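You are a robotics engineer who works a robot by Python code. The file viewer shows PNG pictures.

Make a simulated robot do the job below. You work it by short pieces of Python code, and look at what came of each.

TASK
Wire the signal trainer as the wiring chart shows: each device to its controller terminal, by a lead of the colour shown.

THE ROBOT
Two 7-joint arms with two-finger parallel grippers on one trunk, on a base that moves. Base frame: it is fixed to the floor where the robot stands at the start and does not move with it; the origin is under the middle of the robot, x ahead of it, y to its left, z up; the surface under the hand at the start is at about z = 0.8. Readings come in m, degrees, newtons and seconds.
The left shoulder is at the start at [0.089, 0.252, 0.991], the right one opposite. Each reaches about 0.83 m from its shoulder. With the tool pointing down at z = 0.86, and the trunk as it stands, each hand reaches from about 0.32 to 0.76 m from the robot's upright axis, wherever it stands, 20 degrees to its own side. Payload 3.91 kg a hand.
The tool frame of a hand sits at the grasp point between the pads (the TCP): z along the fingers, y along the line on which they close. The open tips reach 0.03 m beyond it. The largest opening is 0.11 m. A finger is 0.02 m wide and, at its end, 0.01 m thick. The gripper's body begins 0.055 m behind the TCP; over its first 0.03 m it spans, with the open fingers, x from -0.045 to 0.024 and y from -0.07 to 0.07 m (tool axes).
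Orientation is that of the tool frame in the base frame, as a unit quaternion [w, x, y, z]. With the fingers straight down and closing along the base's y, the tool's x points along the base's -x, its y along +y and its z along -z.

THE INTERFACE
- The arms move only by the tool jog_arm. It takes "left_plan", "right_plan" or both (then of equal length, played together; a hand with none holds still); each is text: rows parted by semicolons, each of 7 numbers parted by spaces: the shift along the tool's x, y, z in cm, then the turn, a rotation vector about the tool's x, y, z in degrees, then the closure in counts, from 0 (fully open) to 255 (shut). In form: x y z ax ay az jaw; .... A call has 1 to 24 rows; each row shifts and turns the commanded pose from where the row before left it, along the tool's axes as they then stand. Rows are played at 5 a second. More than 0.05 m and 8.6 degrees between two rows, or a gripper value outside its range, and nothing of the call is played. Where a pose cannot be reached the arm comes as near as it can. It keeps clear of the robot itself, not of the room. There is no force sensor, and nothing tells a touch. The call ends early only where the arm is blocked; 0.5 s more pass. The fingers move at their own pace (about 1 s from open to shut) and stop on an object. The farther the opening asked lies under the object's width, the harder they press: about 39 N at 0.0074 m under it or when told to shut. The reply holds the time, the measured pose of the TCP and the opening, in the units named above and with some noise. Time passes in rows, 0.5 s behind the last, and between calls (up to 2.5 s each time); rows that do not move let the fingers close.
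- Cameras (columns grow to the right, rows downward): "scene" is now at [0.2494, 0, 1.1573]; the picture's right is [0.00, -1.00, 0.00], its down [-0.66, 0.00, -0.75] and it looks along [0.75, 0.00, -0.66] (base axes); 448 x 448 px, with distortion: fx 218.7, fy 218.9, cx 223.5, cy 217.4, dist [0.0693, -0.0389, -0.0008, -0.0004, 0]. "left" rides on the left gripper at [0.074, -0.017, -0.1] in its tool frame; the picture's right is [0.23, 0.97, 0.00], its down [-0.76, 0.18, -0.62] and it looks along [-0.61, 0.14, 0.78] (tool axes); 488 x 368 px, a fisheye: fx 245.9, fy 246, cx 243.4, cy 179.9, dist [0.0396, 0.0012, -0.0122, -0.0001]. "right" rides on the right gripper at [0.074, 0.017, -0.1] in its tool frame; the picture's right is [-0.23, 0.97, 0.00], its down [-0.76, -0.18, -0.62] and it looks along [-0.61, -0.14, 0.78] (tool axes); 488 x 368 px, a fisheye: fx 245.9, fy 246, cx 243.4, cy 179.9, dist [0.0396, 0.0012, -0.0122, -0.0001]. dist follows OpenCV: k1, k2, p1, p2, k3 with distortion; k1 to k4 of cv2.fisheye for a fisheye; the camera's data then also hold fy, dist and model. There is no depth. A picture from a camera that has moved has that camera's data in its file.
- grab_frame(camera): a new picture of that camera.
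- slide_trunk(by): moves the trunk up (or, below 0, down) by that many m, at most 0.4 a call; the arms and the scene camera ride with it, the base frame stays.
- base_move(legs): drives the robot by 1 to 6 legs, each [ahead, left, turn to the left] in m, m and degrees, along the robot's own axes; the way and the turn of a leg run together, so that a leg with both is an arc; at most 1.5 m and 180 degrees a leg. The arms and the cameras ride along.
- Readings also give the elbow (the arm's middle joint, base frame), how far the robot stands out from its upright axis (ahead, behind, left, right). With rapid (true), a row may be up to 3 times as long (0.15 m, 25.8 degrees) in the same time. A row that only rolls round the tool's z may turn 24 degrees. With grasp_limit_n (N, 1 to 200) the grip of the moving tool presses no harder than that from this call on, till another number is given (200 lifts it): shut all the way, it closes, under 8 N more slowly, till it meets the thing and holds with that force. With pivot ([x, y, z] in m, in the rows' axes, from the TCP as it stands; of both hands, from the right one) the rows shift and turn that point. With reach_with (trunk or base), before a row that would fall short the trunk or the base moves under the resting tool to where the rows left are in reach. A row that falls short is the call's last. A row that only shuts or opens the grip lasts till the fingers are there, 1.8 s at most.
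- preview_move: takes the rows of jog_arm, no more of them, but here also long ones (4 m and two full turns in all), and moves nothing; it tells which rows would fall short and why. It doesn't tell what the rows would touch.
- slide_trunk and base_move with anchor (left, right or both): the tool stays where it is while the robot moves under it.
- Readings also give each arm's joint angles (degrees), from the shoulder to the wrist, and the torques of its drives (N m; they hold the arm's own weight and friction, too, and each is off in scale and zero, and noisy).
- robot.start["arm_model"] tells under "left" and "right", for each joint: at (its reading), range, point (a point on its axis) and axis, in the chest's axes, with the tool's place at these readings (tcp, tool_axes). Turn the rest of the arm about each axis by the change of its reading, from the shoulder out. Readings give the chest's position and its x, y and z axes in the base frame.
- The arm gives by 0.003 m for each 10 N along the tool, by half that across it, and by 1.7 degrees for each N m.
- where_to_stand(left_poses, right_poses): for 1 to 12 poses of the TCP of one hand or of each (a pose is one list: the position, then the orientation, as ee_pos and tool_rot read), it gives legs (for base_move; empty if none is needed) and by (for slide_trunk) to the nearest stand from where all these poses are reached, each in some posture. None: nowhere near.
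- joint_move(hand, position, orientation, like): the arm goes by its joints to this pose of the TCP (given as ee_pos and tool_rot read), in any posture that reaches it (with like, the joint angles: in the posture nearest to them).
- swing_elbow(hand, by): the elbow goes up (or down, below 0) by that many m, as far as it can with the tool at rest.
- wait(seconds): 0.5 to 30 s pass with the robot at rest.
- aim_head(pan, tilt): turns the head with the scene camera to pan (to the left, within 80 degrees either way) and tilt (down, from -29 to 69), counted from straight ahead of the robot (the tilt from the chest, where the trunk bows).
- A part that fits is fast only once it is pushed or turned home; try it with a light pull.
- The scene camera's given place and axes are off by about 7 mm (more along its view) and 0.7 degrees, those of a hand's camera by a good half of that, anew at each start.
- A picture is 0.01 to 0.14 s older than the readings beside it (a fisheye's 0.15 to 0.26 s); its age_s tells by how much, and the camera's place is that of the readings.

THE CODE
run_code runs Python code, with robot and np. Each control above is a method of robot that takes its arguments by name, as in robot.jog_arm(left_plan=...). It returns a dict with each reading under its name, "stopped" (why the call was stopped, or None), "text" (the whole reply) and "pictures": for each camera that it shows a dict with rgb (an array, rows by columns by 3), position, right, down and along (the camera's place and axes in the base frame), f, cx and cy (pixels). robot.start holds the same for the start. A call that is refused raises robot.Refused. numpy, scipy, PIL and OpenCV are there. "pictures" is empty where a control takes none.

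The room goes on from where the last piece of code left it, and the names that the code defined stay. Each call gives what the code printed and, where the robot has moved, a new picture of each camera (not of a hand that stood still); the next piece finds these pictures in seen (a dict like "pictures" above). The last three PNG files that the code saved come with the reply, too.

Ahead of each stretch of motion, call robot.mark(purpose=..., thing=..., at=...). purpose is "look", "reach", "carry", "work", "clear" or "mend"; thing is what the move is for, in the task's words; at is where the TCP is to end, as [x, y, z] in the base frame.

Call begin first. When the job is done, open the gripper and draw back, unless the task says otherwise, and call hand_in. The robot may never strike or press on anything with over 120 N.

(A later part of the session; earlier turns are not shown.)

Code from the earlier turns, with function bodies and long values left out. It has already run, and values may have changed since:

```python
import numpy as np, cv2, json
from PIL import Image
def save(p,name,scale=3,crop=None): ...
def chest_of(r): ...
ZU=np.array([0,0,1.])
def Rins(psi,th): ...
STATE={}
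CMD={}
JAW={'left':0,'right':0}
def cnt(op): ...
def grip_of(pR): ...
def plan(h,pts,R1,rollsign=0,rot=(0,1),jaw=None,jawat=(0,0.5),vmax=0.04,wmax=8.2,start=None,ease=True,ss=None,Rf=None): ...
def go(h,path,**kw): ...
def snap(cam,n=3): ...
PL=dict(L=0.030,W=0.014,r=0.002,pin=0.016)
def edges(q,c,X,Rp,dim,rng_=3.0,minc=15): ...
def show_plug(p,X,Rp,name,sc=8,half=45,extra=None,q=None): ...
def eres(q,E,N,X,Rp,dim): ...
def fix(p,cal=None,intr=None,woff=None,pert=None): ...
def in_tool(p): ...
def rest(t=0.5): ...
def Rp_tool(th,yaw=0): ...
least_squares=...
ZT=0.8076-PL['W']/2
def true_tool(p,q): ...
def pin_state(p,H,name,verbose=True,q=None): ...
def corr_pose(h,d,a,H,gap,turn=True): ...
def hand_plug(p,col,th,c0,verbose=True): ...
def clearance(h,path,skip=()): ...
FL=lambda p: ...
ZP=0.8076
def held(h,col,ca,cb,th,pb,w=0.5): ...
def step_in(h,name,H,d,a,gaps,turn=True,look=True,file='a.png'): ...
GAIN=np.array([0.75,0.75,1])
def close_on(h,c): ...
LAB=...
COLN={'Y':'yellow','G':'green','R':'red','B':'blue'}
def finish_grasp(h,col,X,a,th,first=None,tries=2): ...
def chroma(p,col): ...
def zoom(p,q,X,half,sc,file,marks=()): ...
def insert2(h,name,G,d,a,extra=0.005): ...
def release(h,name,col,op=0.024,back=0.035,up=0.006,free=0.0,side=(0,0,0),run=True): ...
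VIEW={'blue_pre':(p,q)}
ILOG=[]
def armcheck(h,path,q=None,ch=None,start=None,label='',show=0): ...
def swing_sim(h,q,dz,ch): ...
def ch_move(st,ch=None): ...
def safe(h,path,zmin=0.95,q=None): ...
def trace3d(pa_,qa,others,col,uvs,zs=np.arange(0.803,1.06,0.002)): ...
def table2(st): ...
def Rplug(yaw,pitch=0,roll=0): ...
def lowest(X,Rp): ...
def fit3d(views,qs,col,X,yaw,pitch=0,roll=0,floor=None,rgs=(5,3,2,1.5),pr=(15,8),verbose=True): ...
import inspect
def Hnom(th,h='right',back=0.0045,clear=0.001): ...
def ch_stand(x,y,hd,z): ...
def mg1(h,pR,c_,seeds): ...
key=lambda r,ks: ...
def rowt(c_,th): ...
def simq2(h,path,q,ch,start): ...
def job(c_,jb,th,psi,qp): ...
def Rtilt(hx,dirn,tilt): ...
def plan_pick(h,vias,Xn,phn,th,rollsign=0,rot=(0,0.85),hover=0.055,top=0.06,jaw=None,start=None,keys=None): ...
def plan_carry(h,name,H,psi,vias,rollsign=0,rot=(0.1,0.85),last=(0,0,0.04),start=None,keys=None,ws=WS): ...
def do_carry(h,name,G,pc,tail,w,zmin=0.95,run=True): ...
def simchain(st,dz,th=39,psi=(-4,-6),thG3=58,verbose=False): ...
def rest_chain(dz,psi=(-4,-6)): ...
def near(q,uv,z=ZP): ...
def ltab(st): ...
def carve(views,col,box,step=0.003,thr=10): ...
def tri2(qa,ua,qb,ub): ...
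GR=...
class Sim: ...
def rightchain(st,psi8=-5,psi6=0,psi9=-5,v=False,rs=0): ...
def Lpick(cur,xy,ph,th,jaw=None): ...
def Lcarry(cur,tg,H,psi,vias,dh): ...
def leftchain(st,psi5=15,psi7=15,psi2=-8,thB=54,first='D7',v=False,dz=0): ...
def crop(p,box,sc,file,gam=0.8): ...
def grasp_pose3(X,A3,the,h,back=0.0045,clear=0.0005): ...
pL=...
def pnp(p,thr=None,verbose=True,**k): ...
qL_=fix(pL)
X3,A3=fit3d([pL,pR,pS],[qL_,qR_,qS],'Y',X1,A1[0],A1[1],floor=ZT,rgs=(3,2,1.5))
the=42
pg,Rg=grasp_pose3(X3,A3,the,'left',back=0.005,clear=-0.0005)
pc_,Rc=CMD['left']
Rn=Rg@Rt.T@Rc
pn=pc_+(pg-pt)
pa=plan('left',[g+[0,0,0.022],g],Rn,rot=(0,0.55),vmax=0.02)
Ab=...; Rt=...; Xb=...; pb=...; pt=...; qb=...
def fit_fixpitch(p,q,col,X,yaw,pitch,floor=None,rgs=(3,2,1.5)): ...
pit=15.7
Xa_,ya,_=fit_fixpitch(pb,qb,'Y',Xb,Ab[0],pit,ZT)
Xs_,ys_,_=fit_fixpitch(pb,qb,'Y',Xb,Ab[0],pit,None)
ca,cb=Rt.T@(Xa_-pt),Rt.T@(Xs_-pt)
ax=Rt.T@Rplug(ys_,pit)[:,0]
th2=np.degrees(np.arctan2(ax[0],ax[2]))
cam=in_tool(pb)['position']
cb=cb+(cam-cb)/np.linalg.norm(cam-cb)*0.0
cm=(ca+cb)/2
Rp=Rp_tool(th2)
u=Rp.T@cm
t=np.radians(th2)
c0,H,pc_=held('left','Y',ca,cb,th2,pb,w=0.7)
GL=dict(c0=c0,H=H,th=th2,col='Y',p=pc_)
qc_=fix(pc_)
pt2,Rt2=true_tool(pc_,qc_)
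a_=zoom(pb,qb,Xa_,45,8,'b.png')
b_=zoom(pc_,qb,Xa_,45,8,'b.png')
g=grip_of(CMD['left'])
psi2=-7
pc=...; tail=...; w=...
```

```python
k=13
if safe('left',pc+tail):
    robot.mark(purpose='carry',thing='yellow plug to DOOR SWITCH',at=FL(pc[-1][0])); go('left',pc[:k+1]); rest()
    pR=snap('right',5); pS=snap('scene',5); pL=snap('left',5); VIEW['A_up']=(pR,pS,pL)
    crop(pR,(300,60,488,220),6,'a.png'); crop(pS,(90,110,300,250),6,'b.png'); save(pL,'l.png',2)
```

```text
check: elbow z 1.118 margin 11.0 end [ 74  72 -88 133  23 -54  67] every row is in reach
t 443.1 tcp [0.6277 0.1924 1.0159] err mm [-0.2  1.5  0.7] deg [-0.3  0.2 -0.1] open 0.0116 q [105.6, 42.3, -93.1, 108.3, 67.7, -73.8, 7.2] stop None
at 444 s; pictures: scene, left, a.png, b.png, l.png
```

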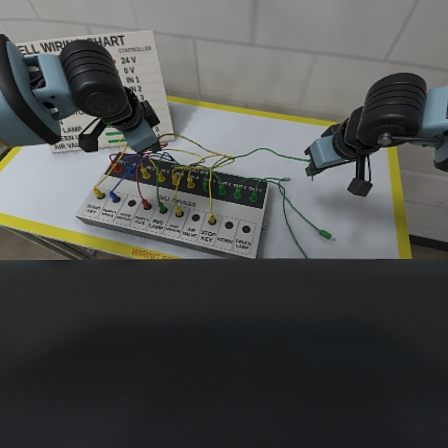

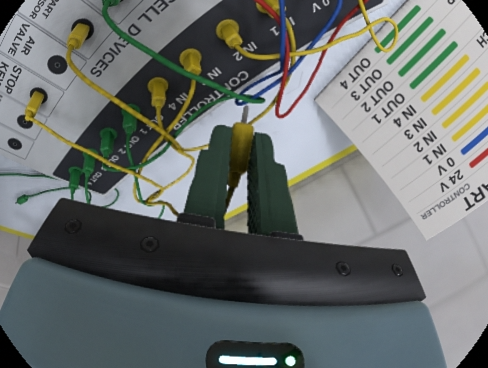

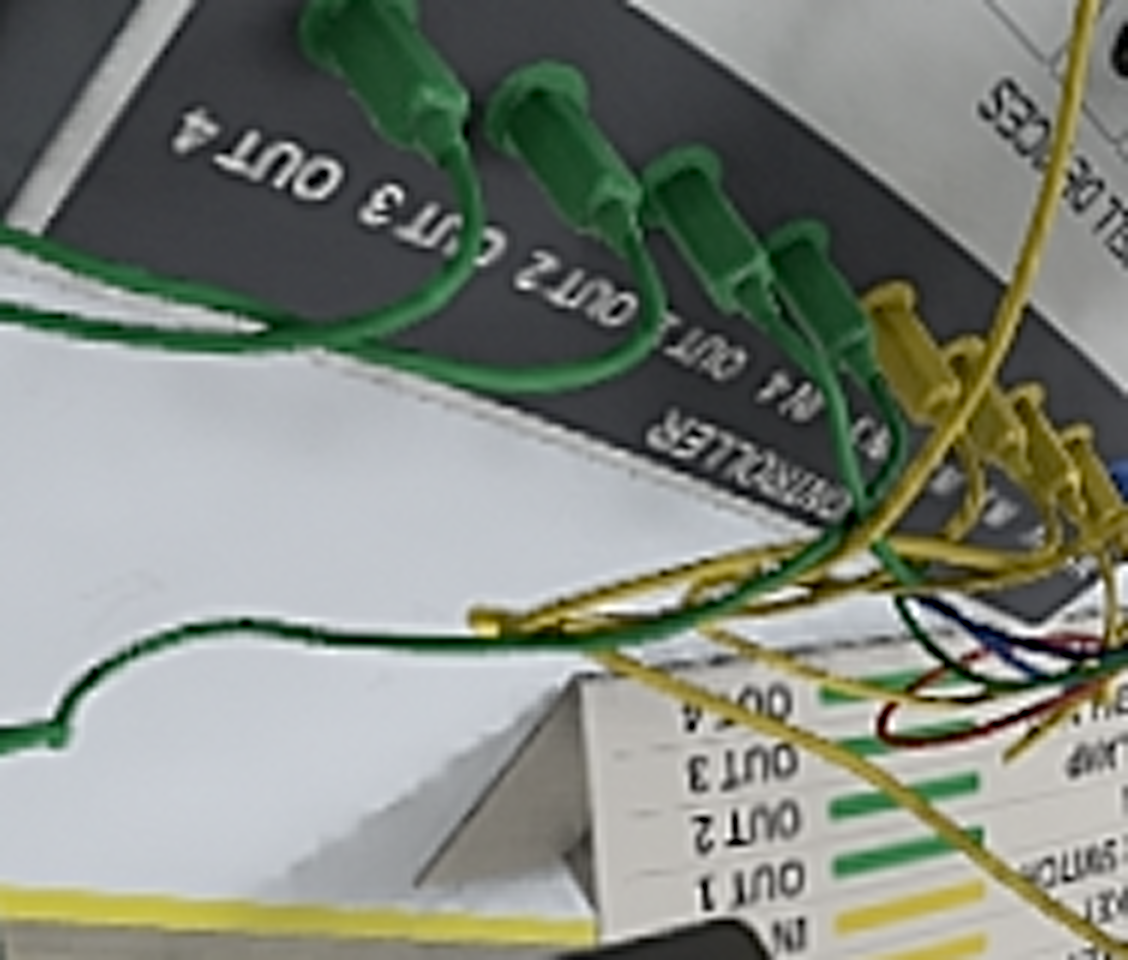

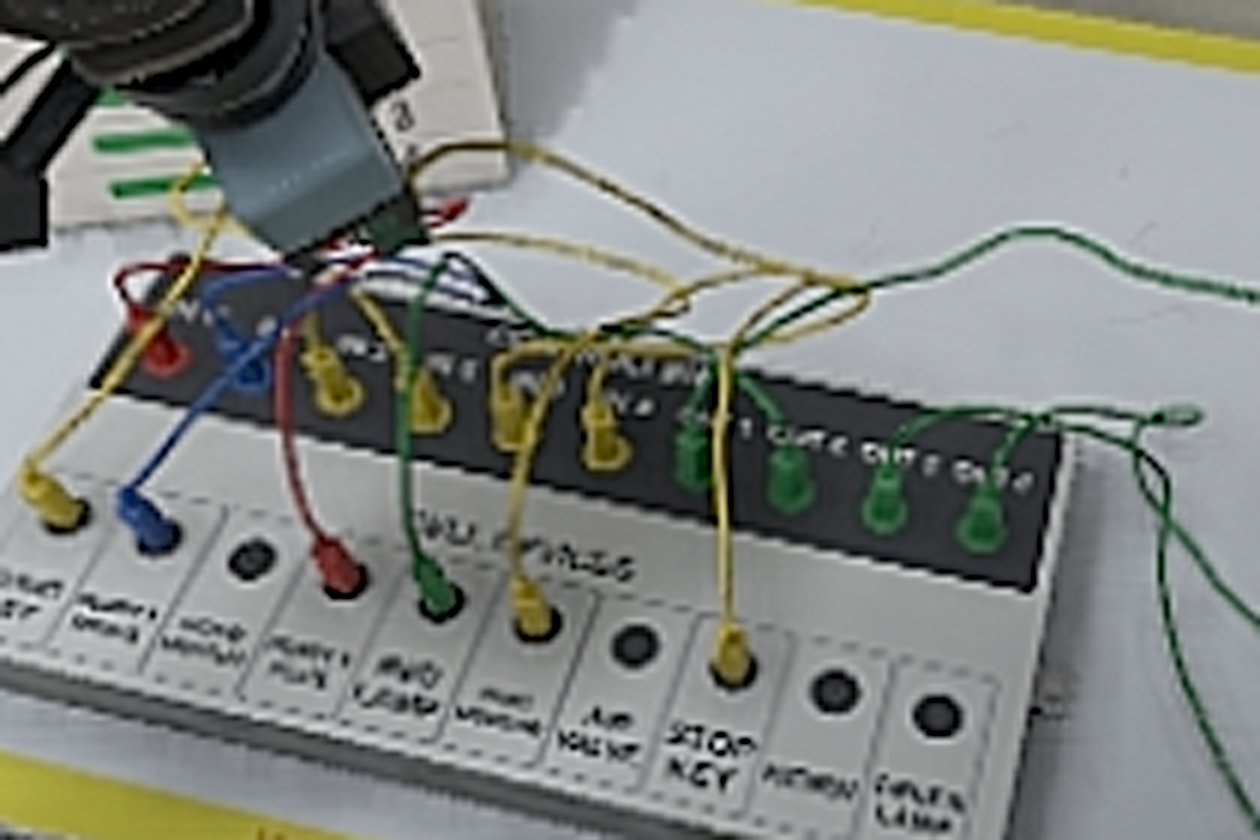

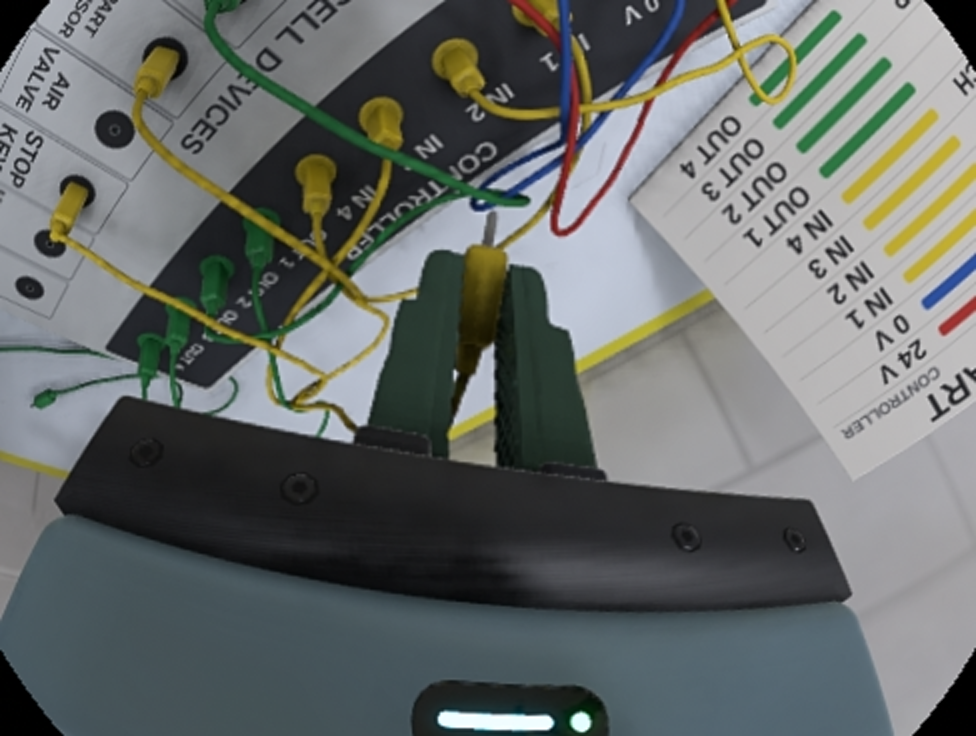

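```python
k2=18
go('left',pc[k+1:k2+1]); rest(); pS=snap('scene',5); crop(pS,(90,110,300,250),6,'b.png'); pR=snap('right',5); crop(pR,(280,40,488,220),6,'a.png')
pL=snap('left'); print(hand_plug(pL,'Y',GL['th'],GL['c0'])[0]*1e3, grip_of(CMD['left']))
```

```text
t 445.4 tcp [0.5541 0.2584 0.9935] err mm [ 1.5 -1.  -2. ] deg [-0.3  0.2  0.2] open 0.0116 q [96.0, 62.7, -88.2, 126.2, 58.1, -68.3, 45.6] stop None
in hand: along, across, up, yaw [-0.06 -0.38  0.01 -0.02] n 90 rms 0.43
[-1.1983  0.5    27.0824] [0.5661 0.2578 0.9711]
at 446 s; pictures: scene, left, b.png, a.png
```

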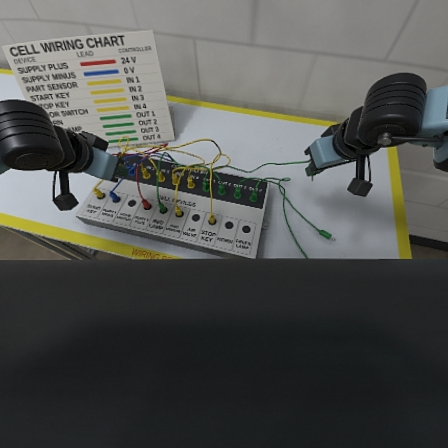

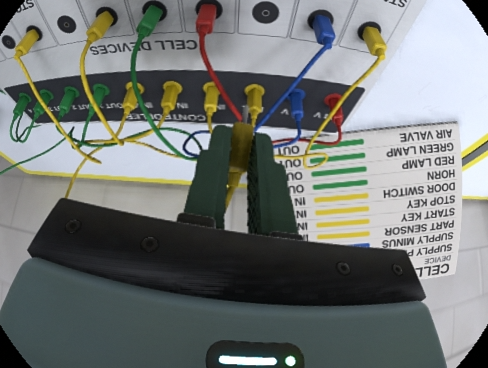

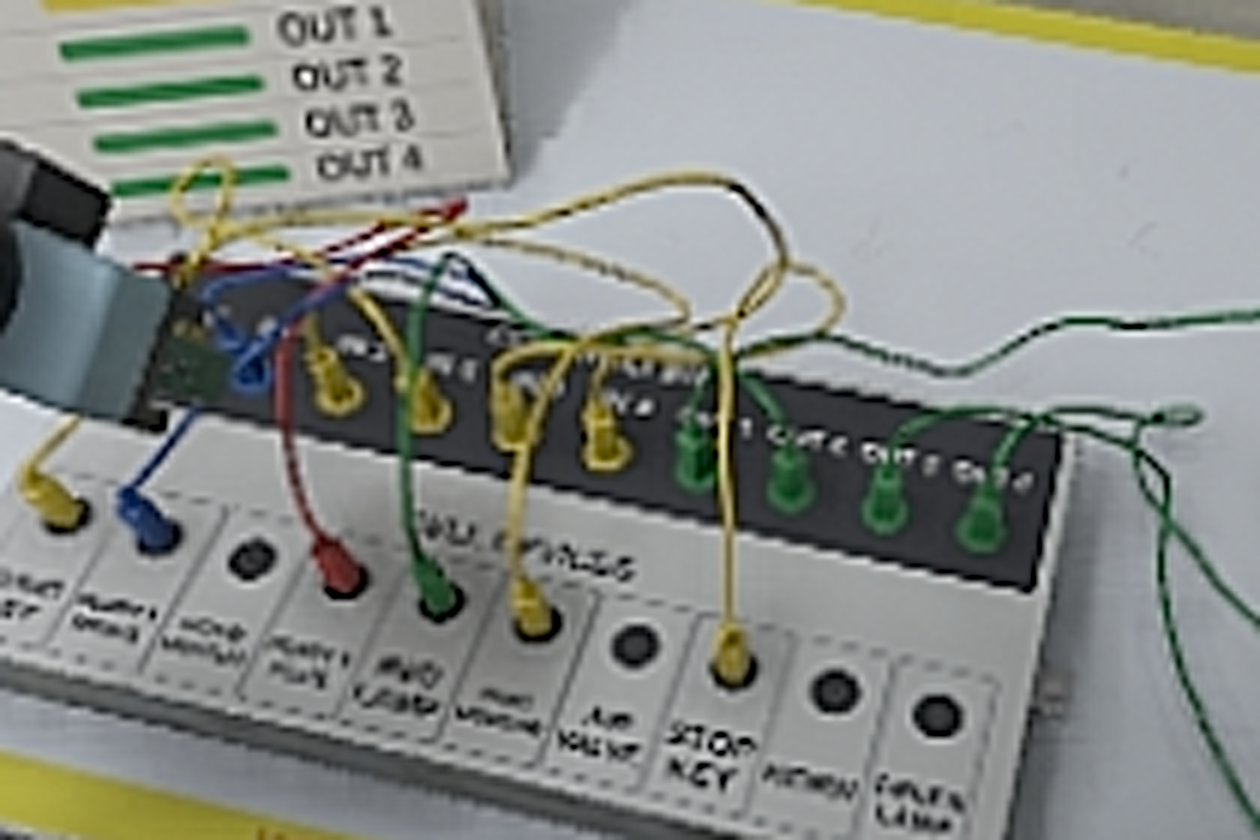

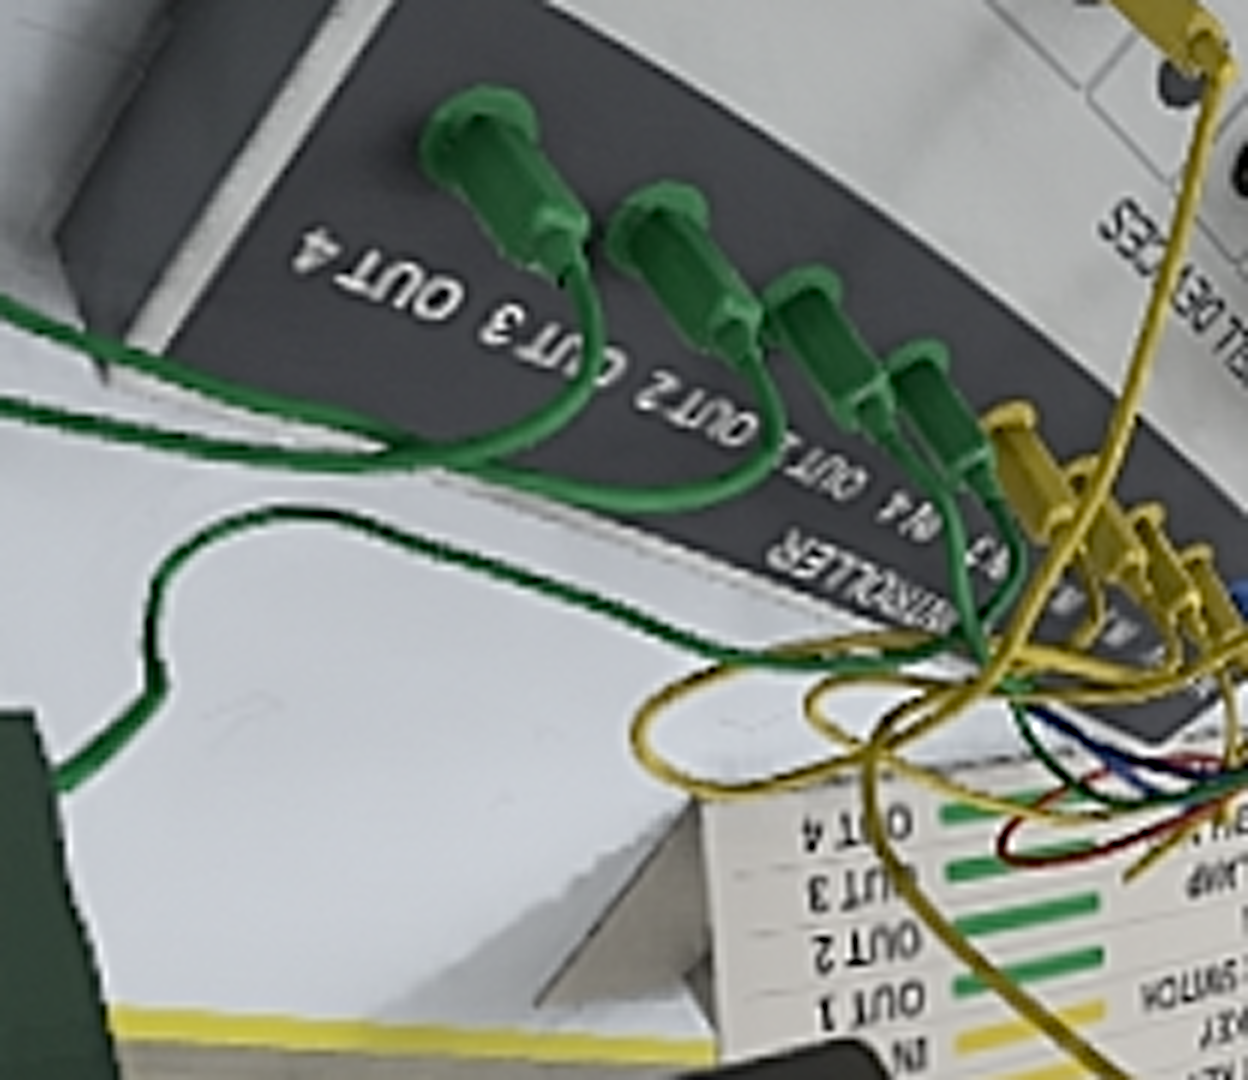

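```python
d,a,p=do_carry('left','D2',GL,pc[k2+1:],tail,8.2)
```

```text
clear mm: finger-box 6@3, finger-plug 10@3
check: elbow z 1.132 margin 11.1 end [ 78  72 -92 133  23 -53  69] every row is in reach
rows 3 w 8.2
t 447.2 tcp [0.5309 0.2745 0.9072] err mm [-1.8 -0.8 -0.4] deg [-0.1 -0.1  0.2] open 0.0116 q [79.2, 68.3, -93.0, 128.5, 23.4, -52.3, 69.0] stop None
in hand: along, across, up, yaw [-0.37 -0.34  0.    0.01] n 96 rms 0.26
slip since grasp mm -0.15
pnp2 left {'D0': 36, 'D1': 37, 'D2': 48, 'D3': 38, 'D4': 37, 'D5': 35, 'D6': 48, 'C0': 33, 'C1': 21, 'C3': 37, 'C4': 36, 'C5': 21, 'C6': 37} shift [ 1.1 -0.8 -0.1] turn [ 0.04 -0.22  0.01] bias [0.05 0.14 0.05 0.06 0.08] med px 0.09
D2 tip offset mm: ahead -1.5 left -2.1 up 10.4  lean deg: ahead 0.2 left -0.1
at 448 s; pictures: scene, left, a.png, l.png
```

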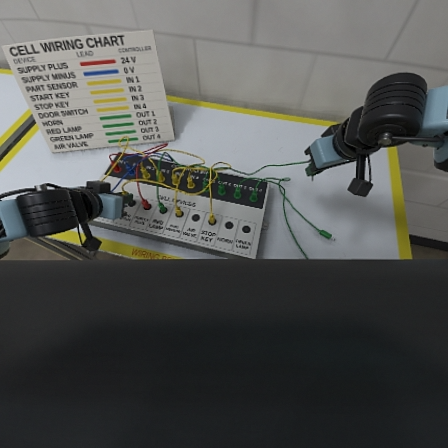

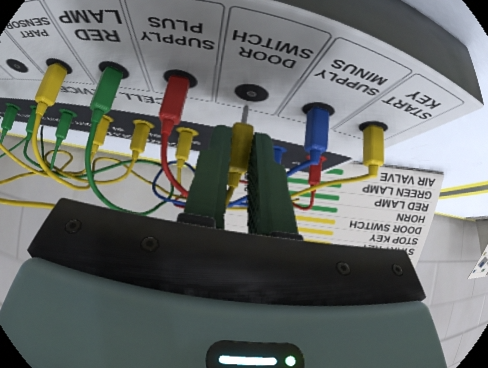

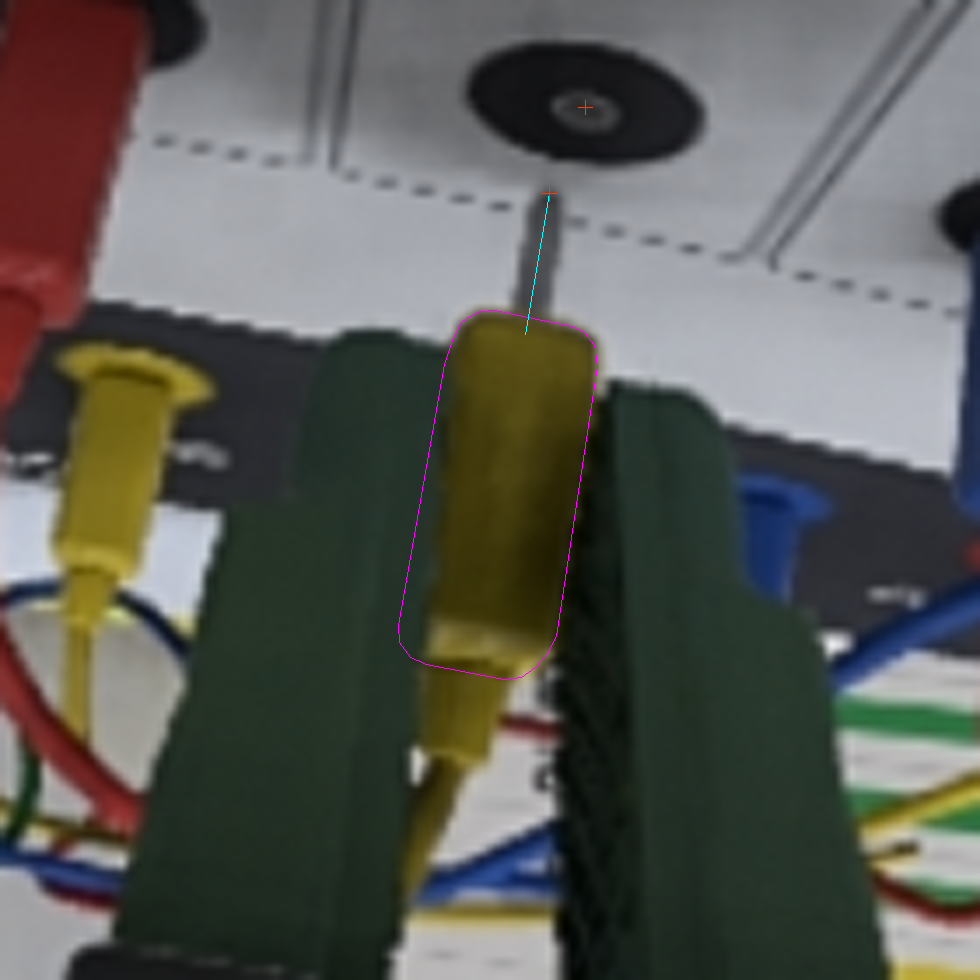

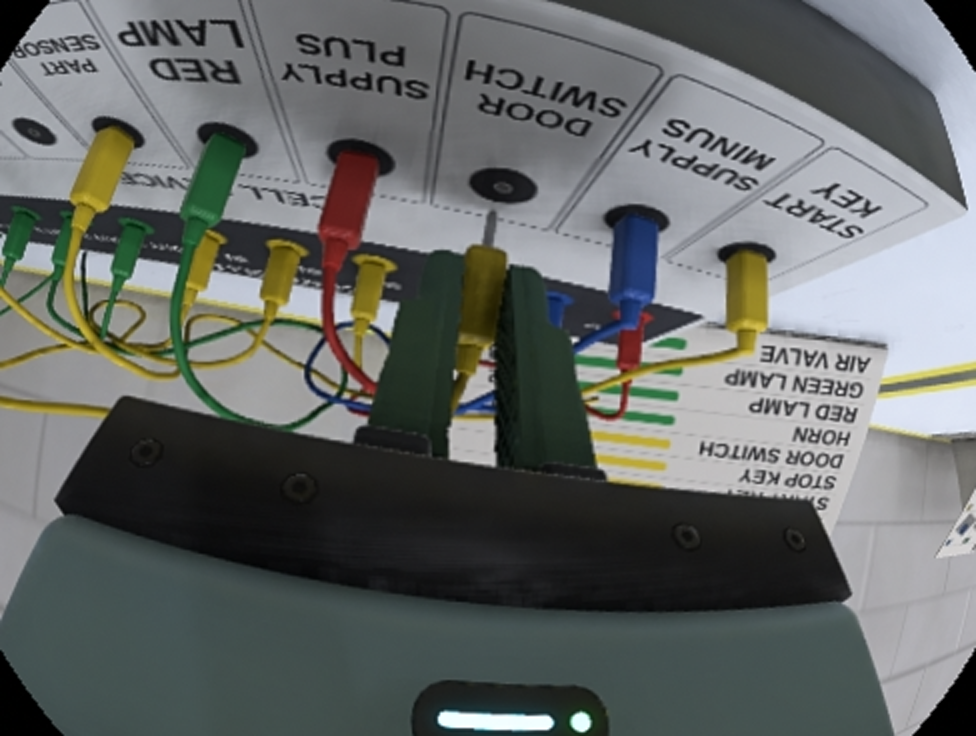

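```python
pS=snap('scene',16); qS,_=pnp(pS); d,a,qL_,(pt,Rt)=pin_state(p,GL['H'],'D2')
c,Rp=GL['H']; Xw=pt+Rt@c; Rw=Rt@Rp; hd=Rt[:,2]*[1,1,0]; hd/=np.linalg.norm(hd)
show_plug(pS,Xw,Rw,'a.png',half=18,sc=24,q=qS)
E,N=edges(qS,chroma(pS,'Y'),Xw,Rw,PL,1.5); r0=eres(qS,E,N,Xw,Rw,PL); r1=eres(qS,E,N,Xw+hd*0.001,Rw,PL)
for e_,n_,a_,b_ in zip(E,N,r0,r1): print(e_.round(1),n_.round(2),round(a_,2),round(b_,2),round(a_/(a_-b_),2) if abs(a_-b_)>0.15 else '')
```

```text
pnp2 scene {'D2': 35, 'D3': 38, 'D4': 43, 'D5': 37, 'D6': 48, 'D7': 40, 'D8': 48, 'D9': 48, 'C0': 34, 'C1': 29, 'C2': 24, 'C3': 29, 'C4': 27, 'C5': 39, 'C6': 28, 'C7': 37, 'C8': 39, 'C9': 41} shift [-0.  -0.2  0.2] turn [0.02 0.01 0.01] bias [0.05 0.02 0.08 0.04 0.06] med px 0.1
pnp2 left {'D0': 36, 'D1': 37, 'D2': 48, 'D3': 38, 'D4': 37, 'D5': 35, 'D6': 48, 'C0': 33, 'C1': 21, 'C3': 37, 'C4': 36, 'C5': 21, 'C6': 37} shift [ 1.1 -0.8 -0.1] turn [ 0.04 -0.22  0.01] bias [0.05 0.14 0.05 0.06 0.08] med px 0.09
D2 tip offset mm: ahead -1.5 left -2.1 up 10.4  lean deg: ahead 0.2 left -0.1
[120.8 193.4] [-0.98 -0.19] -0.69 -0.81 
[126.3 190.8] [ 0.21 -0.98] -0.32 0.01 0.96
[127.  191.3] [ 0.5  -0.86] -0.15 0.2 0.43
[127.5 192. ] [ 0.82 -0.58] -0.07 0.24 0.23
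[128.  192.6] [ 0.82 -0.58] -0.13 0.18 0.42
[122.2 198.1] [-0.8   0.61] -1.81 -2.13 -5.59
[121.8 197.4] [-0.8   0.61] -1.62 -1.95 -4.99
[121.5 196.7] [-0.8   0.61] -1.47 -1.8 -4.5
[122.4 194.9] [-0.8   0.61] 0.32 -0.01 0.98
[122.2 194.1] [-0.8   0.61] 0.6 0.28 1.87
at 448 s; pictures: a.png
```

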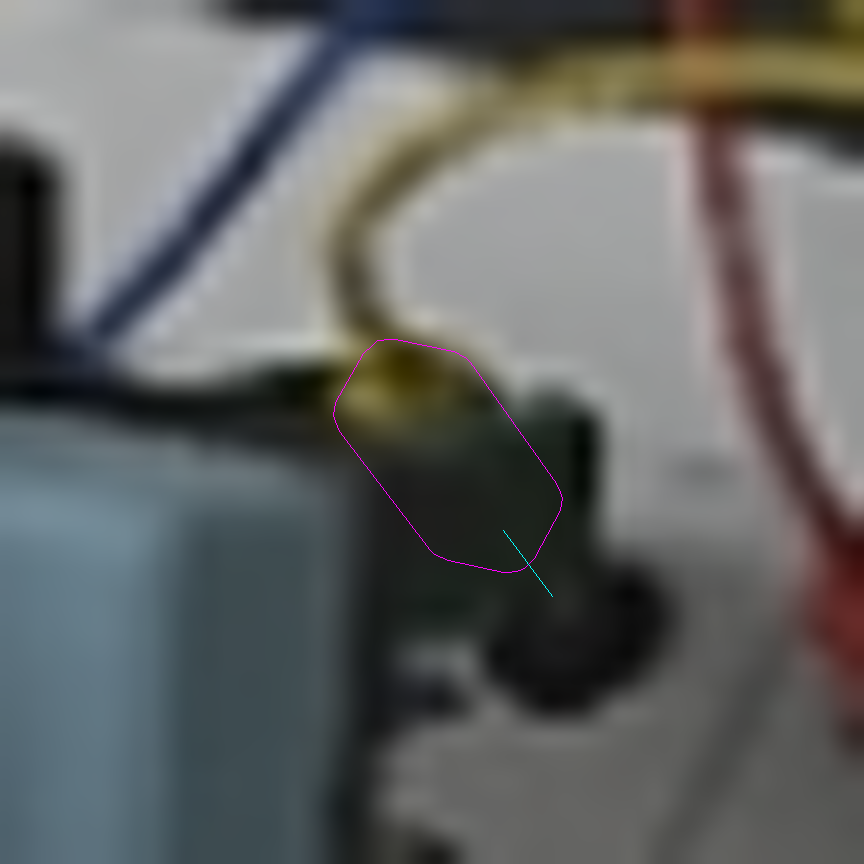

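```python
def insert(h,name,G,d,a,extra=0.005,bias=0.0,tol=0.0011):
    H=G['H']; hd=CMD[h][1][:,2]*[1,1,0]; hd/=np.linalg.norm(hd); off=hd*bias
    robot.mark(purpose='work',thing='push %s plug into %s'%(COLN[G['col']],LAB[name]),at=FL(corr_pose(h,d,a,H,-0.014)[0]))
    for k in range(3):
        gaps=[max(0.003,d[2]*0.6),0.003] if d[2]>0.007 else [0.0012]
        d,a,p=step_in(h,name,H,(d-off)*GAIN,a,gaps,turn=(k==0))
        if np.hypot(*(d-off)[:2])<tol: break
    ok,d,a,T0,p=insert2(h,name,G,d-off,a,extra=extra)
    if ok: ILOG.append((h,name,G['col'],round(d@hd*1e3,2),round(d@np.cross(ZU,hd)*1e3,2),round(d[2]*1e3,2)))
    return ok,d,a,T0,p
ok,d,a,T0,p=insert('left','D2',GL,d,a); print(ok); save(p,'l.png',2)
```

```text
t 448.6 tcp [0.5317 0.2762 0.9013] err mm [-2.4 -0.5  1.1] deg [-0.3 -0.2  0.2] open 0.0116 q [78.5, 67.9, -93.1, 127.4, 22.7, -51.5, 69.1] stop None
pnp2 left {'D0': 36, 'D1': 37, 'D2': 46, 'D3': 38, 'D4': 37, 'D5': 36, 'D6': 32, 'C0': 29, 'C1': 21, 'C3': 33, 'C4': 35, 'C5': 21, 'C6': 37} shift [ 0.9 -1.5 -0.5] turn [-0.03 -0.27 -0.08] bias [0.07 0.32 0.09 0.09 0.08] med px 0.1
D2 tip offset mm: ahead 0.0 left -0.5 up 3.3  lean deg: ahead 0.2 left -0.1
t 450.2 tcp [0.5332 0.2771 0.892 ] err mm [-1.   0.1  1.5] deg [-0.3 -0.2  0.2] open 0.0116 q [77.4, 67.4, -93.1, 126.4, 21.5, -50.7, 69.5] stop None
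no sockets
pnp2 left {'D0': 37, 'D1': 37, 'D2': 45, 'D3': 37, 'D4': 38, 'D5': 36, 'D6': 25, 'C1': 21, 'C3': 32, 'C4': 31, 'C5': 17} shift [ 1.3 -1.1 -0.9] turn [-0.1  -0.24 -0.06] bias [0.11 0.   0.02 0.09 0.  ] med px 0.11
D2 tip offset mm: ahead 0.3 left -0.1 up -5.5  lean deg: ahead 0.2 left -0.1
force [-2.9 -0.   2.4]
t 451.6 tcp [0.5334 0.2758 0.8843] err mm [-0.8 -1.2  7.2] deg [-0.  -0.6  0.3] open 0.0116 q [75.8, 66.7, -93.1, 125.4, 19.0, -50.5, 70.7] stop None
force [-2.7  2.9 12.5]
no sockets
pnp2 left {'D0': 37, 'D1': 37, 'D2': 29, 'D3': 38, 'D4': 38, 'D5': 40, 'D6': 18, 'C3': 31, 'C4': 30} shift [ 0.9 -1.4 -1.1] turn [-0.06 -0.2  -0.17] bias [0.09 0.   0.   0.18 0.  ] med px 0.09
D2 tip offset mm: ahead 0.3 left -0.1 up -13.8  lean deg: ahead 0.6 left 0.2
True
at 452 s; pictures: scene, left, a.png, l.png
```

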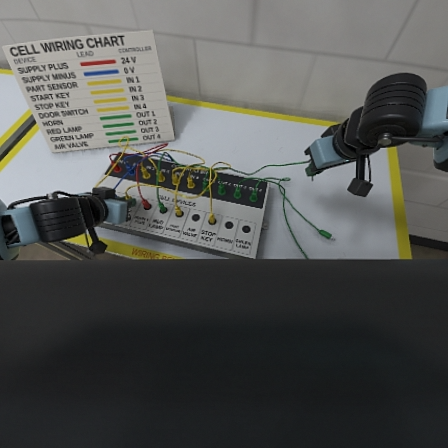

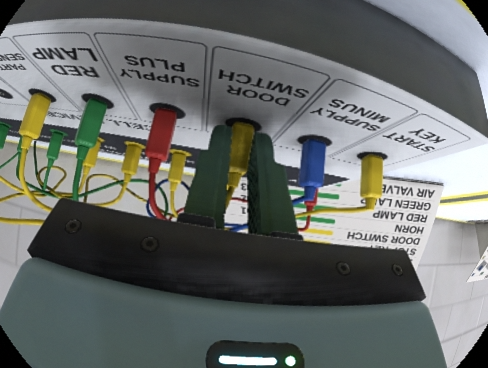

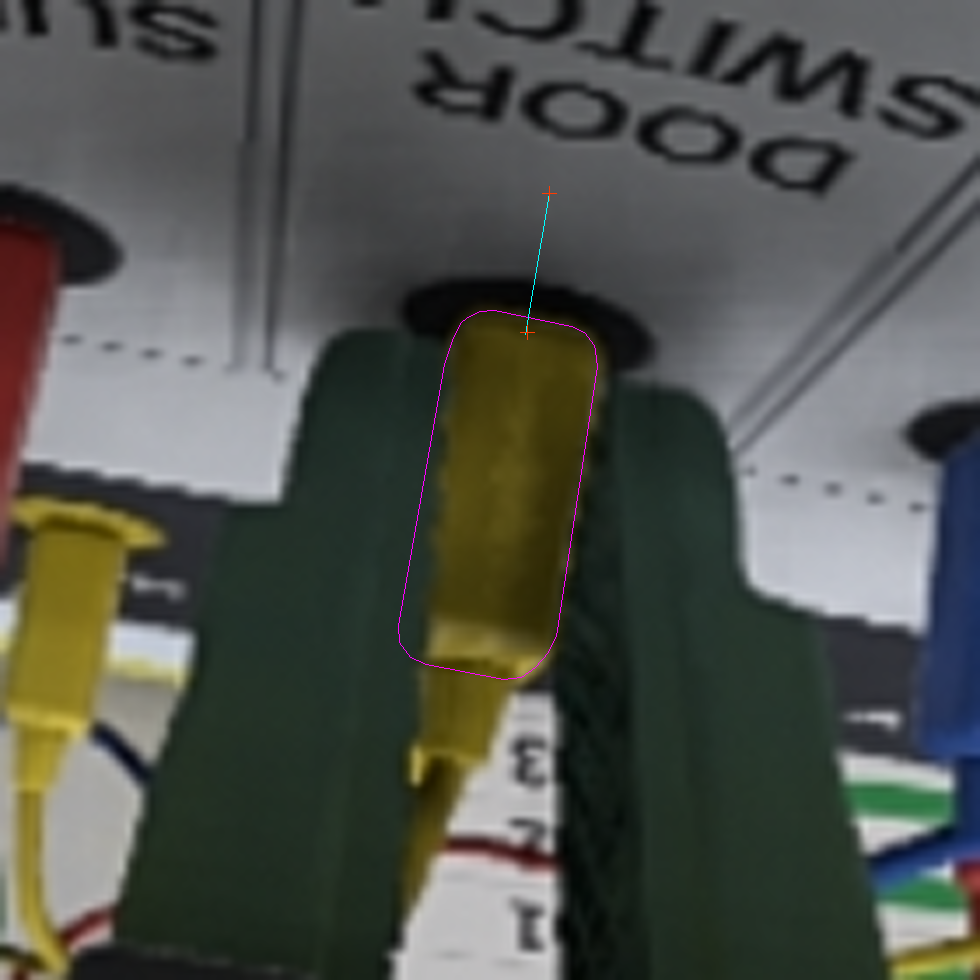

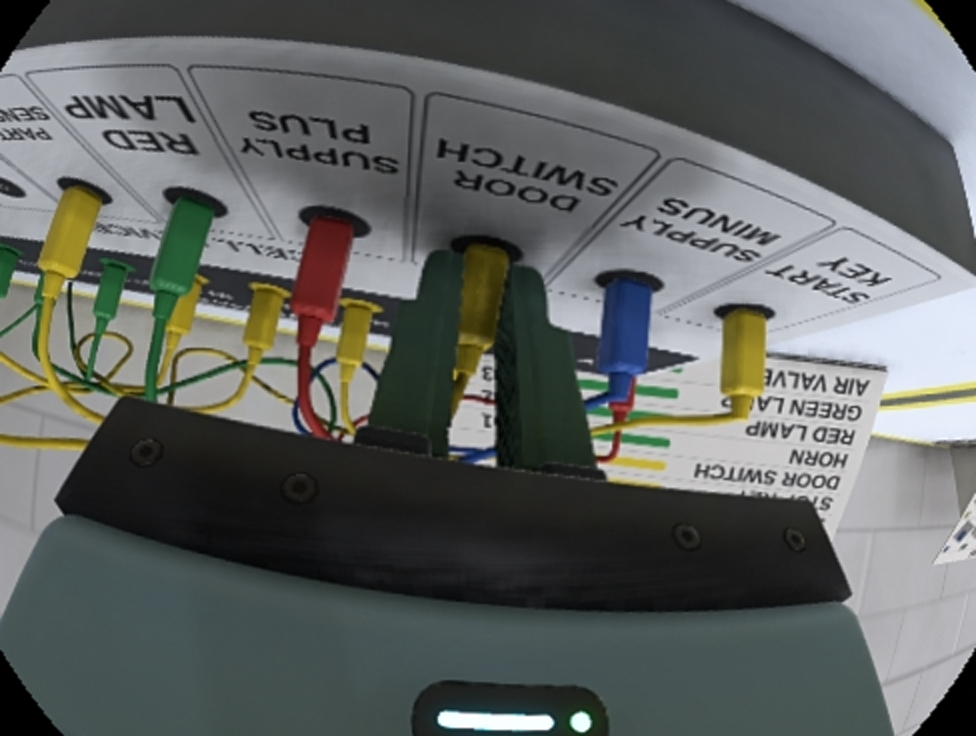

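```python
rows=release('left','D2','Y',op=0.022,back=0.035,up=0.006,run=False)
st0=(rows[-1][0],rows[-1][1]); g0=grip_of(st0)
pa=plan('left',[g0+[-0.006,0.002,0.045],(0.51,0.37,1.02)],Rins(-52,18),start=st0,rot=(0.1,1.0)); pa=[(a_,b_,rows[-1][2]) for a_,b_,c_ in pa]
full=rows+pa; clearance('left',rows[1:]+pa,skip=('D2',)); armcheck('left',full,show=3)
if safe('left',full):
    robot.mark(purpose='clear',thing='yellow plug in DOOR SWITCH',at=FL(full[-1][0])); go('left',full); rest()
    pL=snap('left',5); save(pL,'l.png',2); pS=snap('scene',5); crop(pS,(70,110,350,262),5,'b.png')
```

```text
preview 4 rows: every row is in reach
clear mm: finger-box 4@0, finger-plug 9@0
    2 [0.54 0.28 0.87] [ 77.  69. -93. 128.  21. -51.  69.] [0.22 0.52 1.14]
    5 [0.52 0.28 0.94] [ 87.  74. -91. 135.  41. -55.  53.] [0.2  0.53 1.18]
    8 [0.52 0.31 0.99] [100.  78. -88. 128.  78. -63.  10.] [0.19 0.54 1.2 ]
    11 [0.51 0.37 1.02] [104.  79. -85. 113.  98. -76. -25.] [0.18 0.54 1.21]
 left rows 12 err 0.0 max q2 79.0 min elbow z 1.13 margins [ 66  68  54   9  66  39 102] end [104  79 -85 113  98 -76 -25]
check: elbow z 1.132 margin 9.2 end [104  79 -85 113  98 -76 -25] every row is in reach
t 455.3 tcp [0.504  0.3754 1.0463] err mm [-0.7 -1.4 -0.3] deg [-0.4 -0.1 -0.1] open 0.0218 q [101.3, 78.4, -83.3, 113.3, 97.7, -75.6, -25.5] stop None
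at 456 s; pictures: scene, left, l.png, b.png
```

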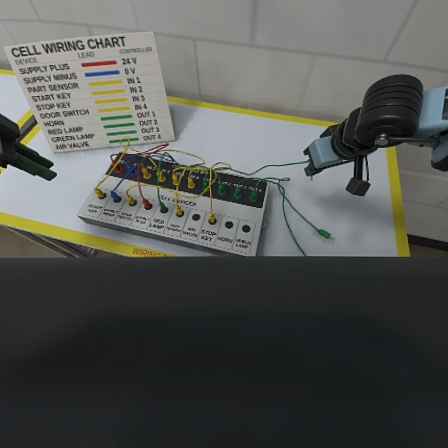

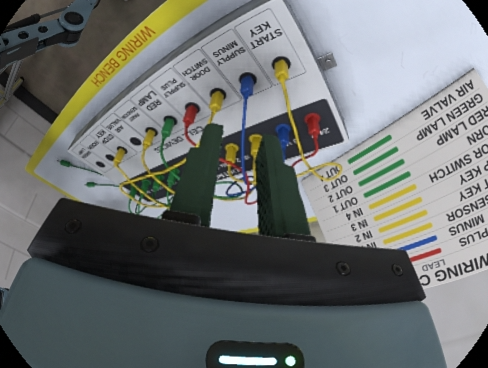

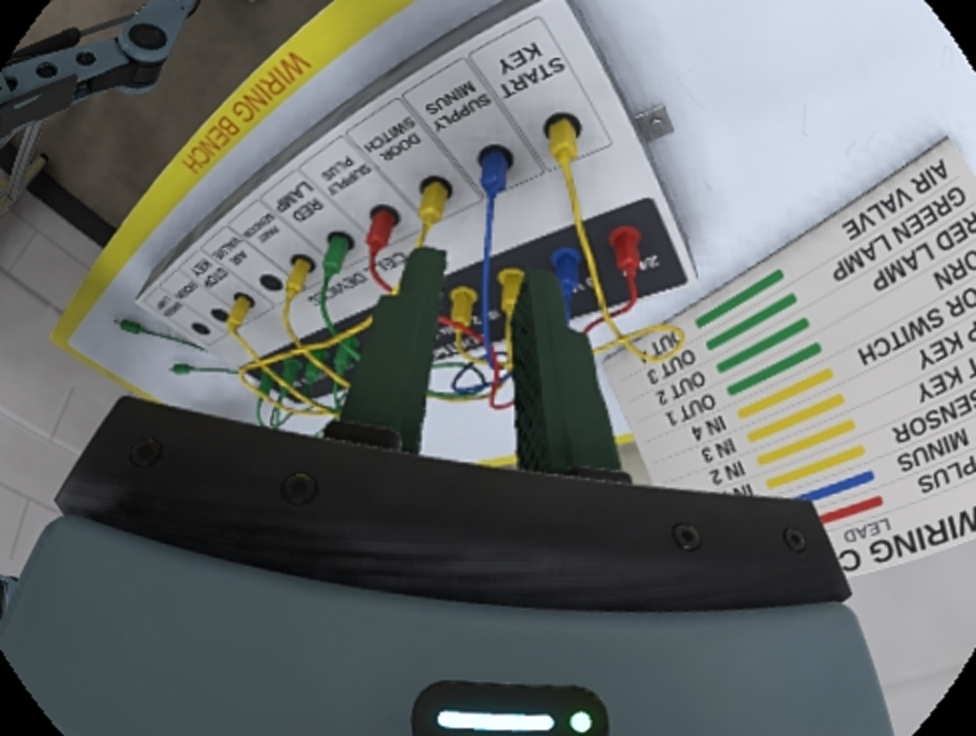

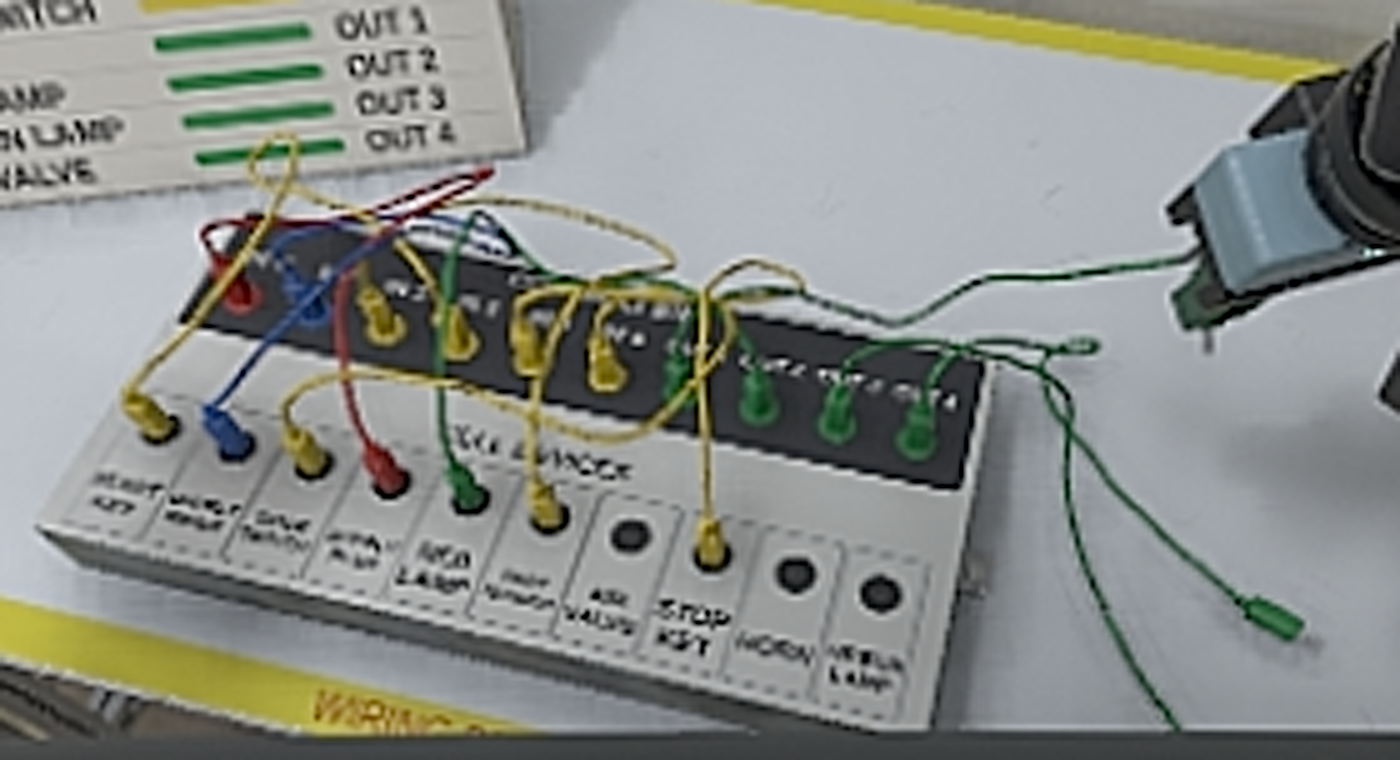

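```python
qL_,_=pnp(pL,verbose=False); qS,_=pnp(pS,verbose=False); VIEW['park']=((pL,qL_),(pS,qS))
T_=trace3d(pS,qS,[(pL,qL_)],'Y',[(70+x/5,110+y/5) for x,y in ((400,376),(480,392),(590,438),(640,430),(680,400),(725,335))],zs=np.arange(0.89,1.03,0.002)); print(T_.round(3))
def rchain(dz=0,psi8=0,psi6=0,psi9=0,th6=44,th9=42,v=False,st=None):
    c_=chest_of(STATE); s=Sim('right',STATE['right_joint angles'],CMD['right'],c_)
    if dz: s.q=swing_sim('right',s.q,dz,c_)
    pc,tail,w=plan_carry('right','D8',GR['H'],psi8,[(0.55,-0.09,0.965)],start=s.cur,rot=(0,0.97),last=(-0.003,-0.002,0.04)); s.run('D8',pc+tail,v)
    pa,pg_,w=plan_pick('right',[s.g+[-0.003,-0.04,0.035]],np.array([0.5426,-0.2737,ZP]),241.6,th6,start=s.cur,rot=(0.02,0.9),top=0.04); s.run('G2a',pa+[pg_],v)
    pc,tail,w=plan_carry('right','D6',Hnom(th6),psi6,[s.g+[0,0,0.06],(0.505,-0.08,0.98)],start=s.cur,rot=(0.1,0.95),last=(-0.006,0,0.06)); s.run('D6',pc+tail,v)
    pa,pg_,w=plan_pick('right',[s.g+[-0.012,-0.005,0.06],(0.47,-0.06,0.96)],np.array([0.4445,-0.2325,ZP]),208.5,th9,start=s.cur,rot=(0.1,0.9),top=0.04); s.run('G1b',pa+[pg_],v)
    pc,tail,w=plan_carry('right','D9',Hnom(th9),psi9,[s.g+[0.005,0.005,0.05],(0.49,-0.13,0.92)],start=s.cur,rot=(0.1,0.9),last=(-0.003,0,0.03)); s.run('D9',pc+tail,v)
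    return ' '.join(s.out)
print(STATE['right_joint angles'],STATE['right_elbow'])
for dz in (0,0.03,0.06):
    for ps in (0,15): print(dz,ps,rchain(dz,ps))
```

```text
uv [150. 185.] u,v,h mm [  21. -163.   78.] score 30
  uv [166. 188.] u,v,h mm [  19. -208.   82.] score 30
  uv [188. 198.] u,v,h mm [   5. -272.   86.] score 30
  uv [198. 196.] u,v,h mm [  30. -286.   62.] score 30
  uv [206. 190.] u,v,h mm [  49. -303.   68.] score 30
  uv [215. 177.] u,v,h mm [  86. -317.   80.] score 30
[[0.564 0.202 0.928]
 [0.556 0.158 0.932]
 [0.534 0.097 0.936]
 [0.557 0.079 0.912]
 [0.574 0.06  0.918]
 [0.609 0.042 0.93 ]]
[110.0, 51.4, -103.6, 119.1, -109.9, 67.7, -124.0] [0.4498, -0.5047, 1.2255]
0 0 D8 -5(j5 z1.10) G2a -7(j6 z1.12) D6 1(j7 z1.15) G1b 10(j6 z1.10) D9 9(j6 z1.11)
0 15 D8 -16(j5 z1.15) G2a -4(j7 z1.18) D6 -3(j2 z1.20) G1b 1(j2 z1.16) D9 13(j3 z1.17)
0.03 0 D8 1(j6 z1.12) G2a 0(j6 z1.14) D6 1(j7 z1.16) G1b 10(j2 z1.11) D9 10(j6 z1.12)
0.03 15 D8 -9(j5 z1.16) G2a -4(j7 z1.18) D6 -4(j2 z1.20) G1b 1(j2 z1.16) D9 13(j3 z1.17)
0.06 0 D8 4(j6 z1.15) G2a 0(j7 z1.16) D6 1(j7 z1.17) G1b 7(j2 z1.13) D9 14(j4 z1.14)
0.06 15 D8 -7(j5 z1.17) G2a -4(j7 z1.19) D6 -4(j2 z1.20) G1b 1(j2 z1.16) D9 13(j3 z1.17)
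at 456 s; pictures: none, as the robot has not moved
```

```python
def rchain(dz=0,psi8=-7,psi6=-5,psi9=0,th6=44,th9=42,v=False,st=None,yo=0):
    if st is None: c_=chest_of(STATE); cur=CMD['right']
    else: c_,T,Rz=ch_move(st); cur=(T(CMD['right'][0]),Rz@CMD['right'][1])
    s=Sim('right',STATE['right_joint angles'],cur,c_)
    if dz: s.q=swing_sim('right',s.q,dz,c_)
    pc,tail,w=plan_carry('right','D8',GR['H'],psi8,[(0.55,-0.08,0.955)],start=s.cur,rot=(0,0.98),last=(-0.003,-0.002,0.035),keys=[(0.7,Rins(psi8,36),0)]); s.run('D8',pc+tail,v)
    pa,pg_,w=plan_pick('right',[s.g+[-0.003,-0.04,0.03]],np.array([0.5426,-0.2737,ZP]),241.6-yo,th6,start=s.cur,rot=(0.0,0.9),top=0.04); s.run('G2a',pa+[pg_],v)
    pc,tail,w=plan_carry('right','D6',Hnom(th6),psi6,[s.g+[0,0,0.06],(0.505,-0.08,0.975)],start=s.cur,rot=(0.1,0.95),last=(-0.02,0,0.06)); s.run('D6',pc+tail,v)
    pa,pg_,w=plan_pick('right',[s.g+[-0.012,-0.005,0.06],(0.47,-0.06,0.96)],np.array([0.4445,-0.2325,ZP]),208.5,th9,start=s.cur,rot=(0.1,0.9),top=0.04); s.run('G1b',pa+[pg_],v)
    pc,tail,w=plan_carry('right','D9',Hnom(th9),psi9,[s.g+[0.005,0.005,0.05],(0.49,-0.13,0.92)],start=s.cur,rot=(0.1,0.9),last=(-0.003,0,0.03)); s.run('D9',pc+tail,v)
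    return ' '.join(s.out)
for dz in (0,0.04,0.08):
    for th6 in (44,52): print(dz,th6,rchain(dz,th6=th6,psi6=0))
for st in [(0.10,-0.043,12),(0.09,-0.02,14),(0.08,-0.043,16),(0.10,-0.07,14)]:
    for dz in (0,0.06): print(st,dz,rchain(dz,st=st,psi6=0))
```

```text
0 44 D8 -6(j6 z1.12) G2a -3(j6 z1.14) D6 1(j7 z1.16) G1b 10(j2 z1.11) D9 11(j6 z1.12)
0 52 D8 -6(j6 z1.12) G2a -3(j6 z1.14) D6 2(j7 z1.17) G1b 6(j2 z1.11) D9 11(j6 z1.12)
0.04 44 D8 3(j6 z1.15) G2a 0(j7 z1.16) D6 1(j7 z1.17) G1b 7(j2 z1.13) D9 14(j4 z1.14)
0.04 52 D8 3(j6 z1.15) G2a 2(j7 z1.17) D6 2(j2 z1.19) G1b 2(j2 z1.13) D9 14(j4 z1.14)
0.08 44 D8 7(j2 z1.19) G2a -3(j7 z1.18) D6 0(j7 z1.19) G1b 2(j2 z1.15) D9 14(j4 z1.17)
0.08 52 D8 7(j2 z1.19) G2a 1(j7 z1.20) D6 -7(j2 z1.21) G1b 0(j2 z1.14) D9 14(j4 z1.15)
(0.1, -0.043, 12) 0 D8 -5(j6 z1.12) G2a -4(j6 z1.14) D6 0(j7 z1.16) G1b 12(j6 z1.12) D9 12(j6 z1.13)
(0.1, -0.043, 12) 0.06 D8 6(j6 z1.17) G2a -6(j7 z1.17) D6 -3(j7 z1.19) G1b 11(j2 z1.15) D9 13(j4 z1.16)
(0.09, -0.02, 14) 0 D8 -9(j6 z1.12) G2a -9(j6 z1.14) D6 -7(j7 z1.17) G1b 14(j6 z1.13) D9 9(j5 z1.14)
(0.09, -0.02, 14) 0.06 D8 5(j6 z1.17) G2a -11(j7 z1.18) D6 -8(j7 z1.19) G1b 18(j2 z1.15) D9 10(j4 z1.16)
(0.08, -0.043, 16) 0 D8 -4(j6 z1.12) G2a -7(j6 z1.14) D6 -5(j7 z1.16) G1b 12(j6 z1.12) D9 11(j5 z1.13)
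(0.08, -0.043, 16) 0.06 D8 6(j6 z1.17) G2a -9(j7 z1.17) D6 -6(j7 z1.19) G1b 17(j2 z1.15) D9 13(j4 z1.16)
(0.1, -0.07, 14) 0 D8 -3(j6 z1.12) G2a 0(j6 z1.14) D6 2(j7 z1.15) G1b 12(j6 z1.11) D9 11(j6 z1.12)
(0.1, -0.07, 14) 0.06 D8 8(j6 z1.17) G2a 1(j7 z1.17) D6 1(j7 z1.18) G1b 8(j2 z1.14) D9 16(j4 z1.15)
at 456 s; pictures: none, as the robot has not moved
```

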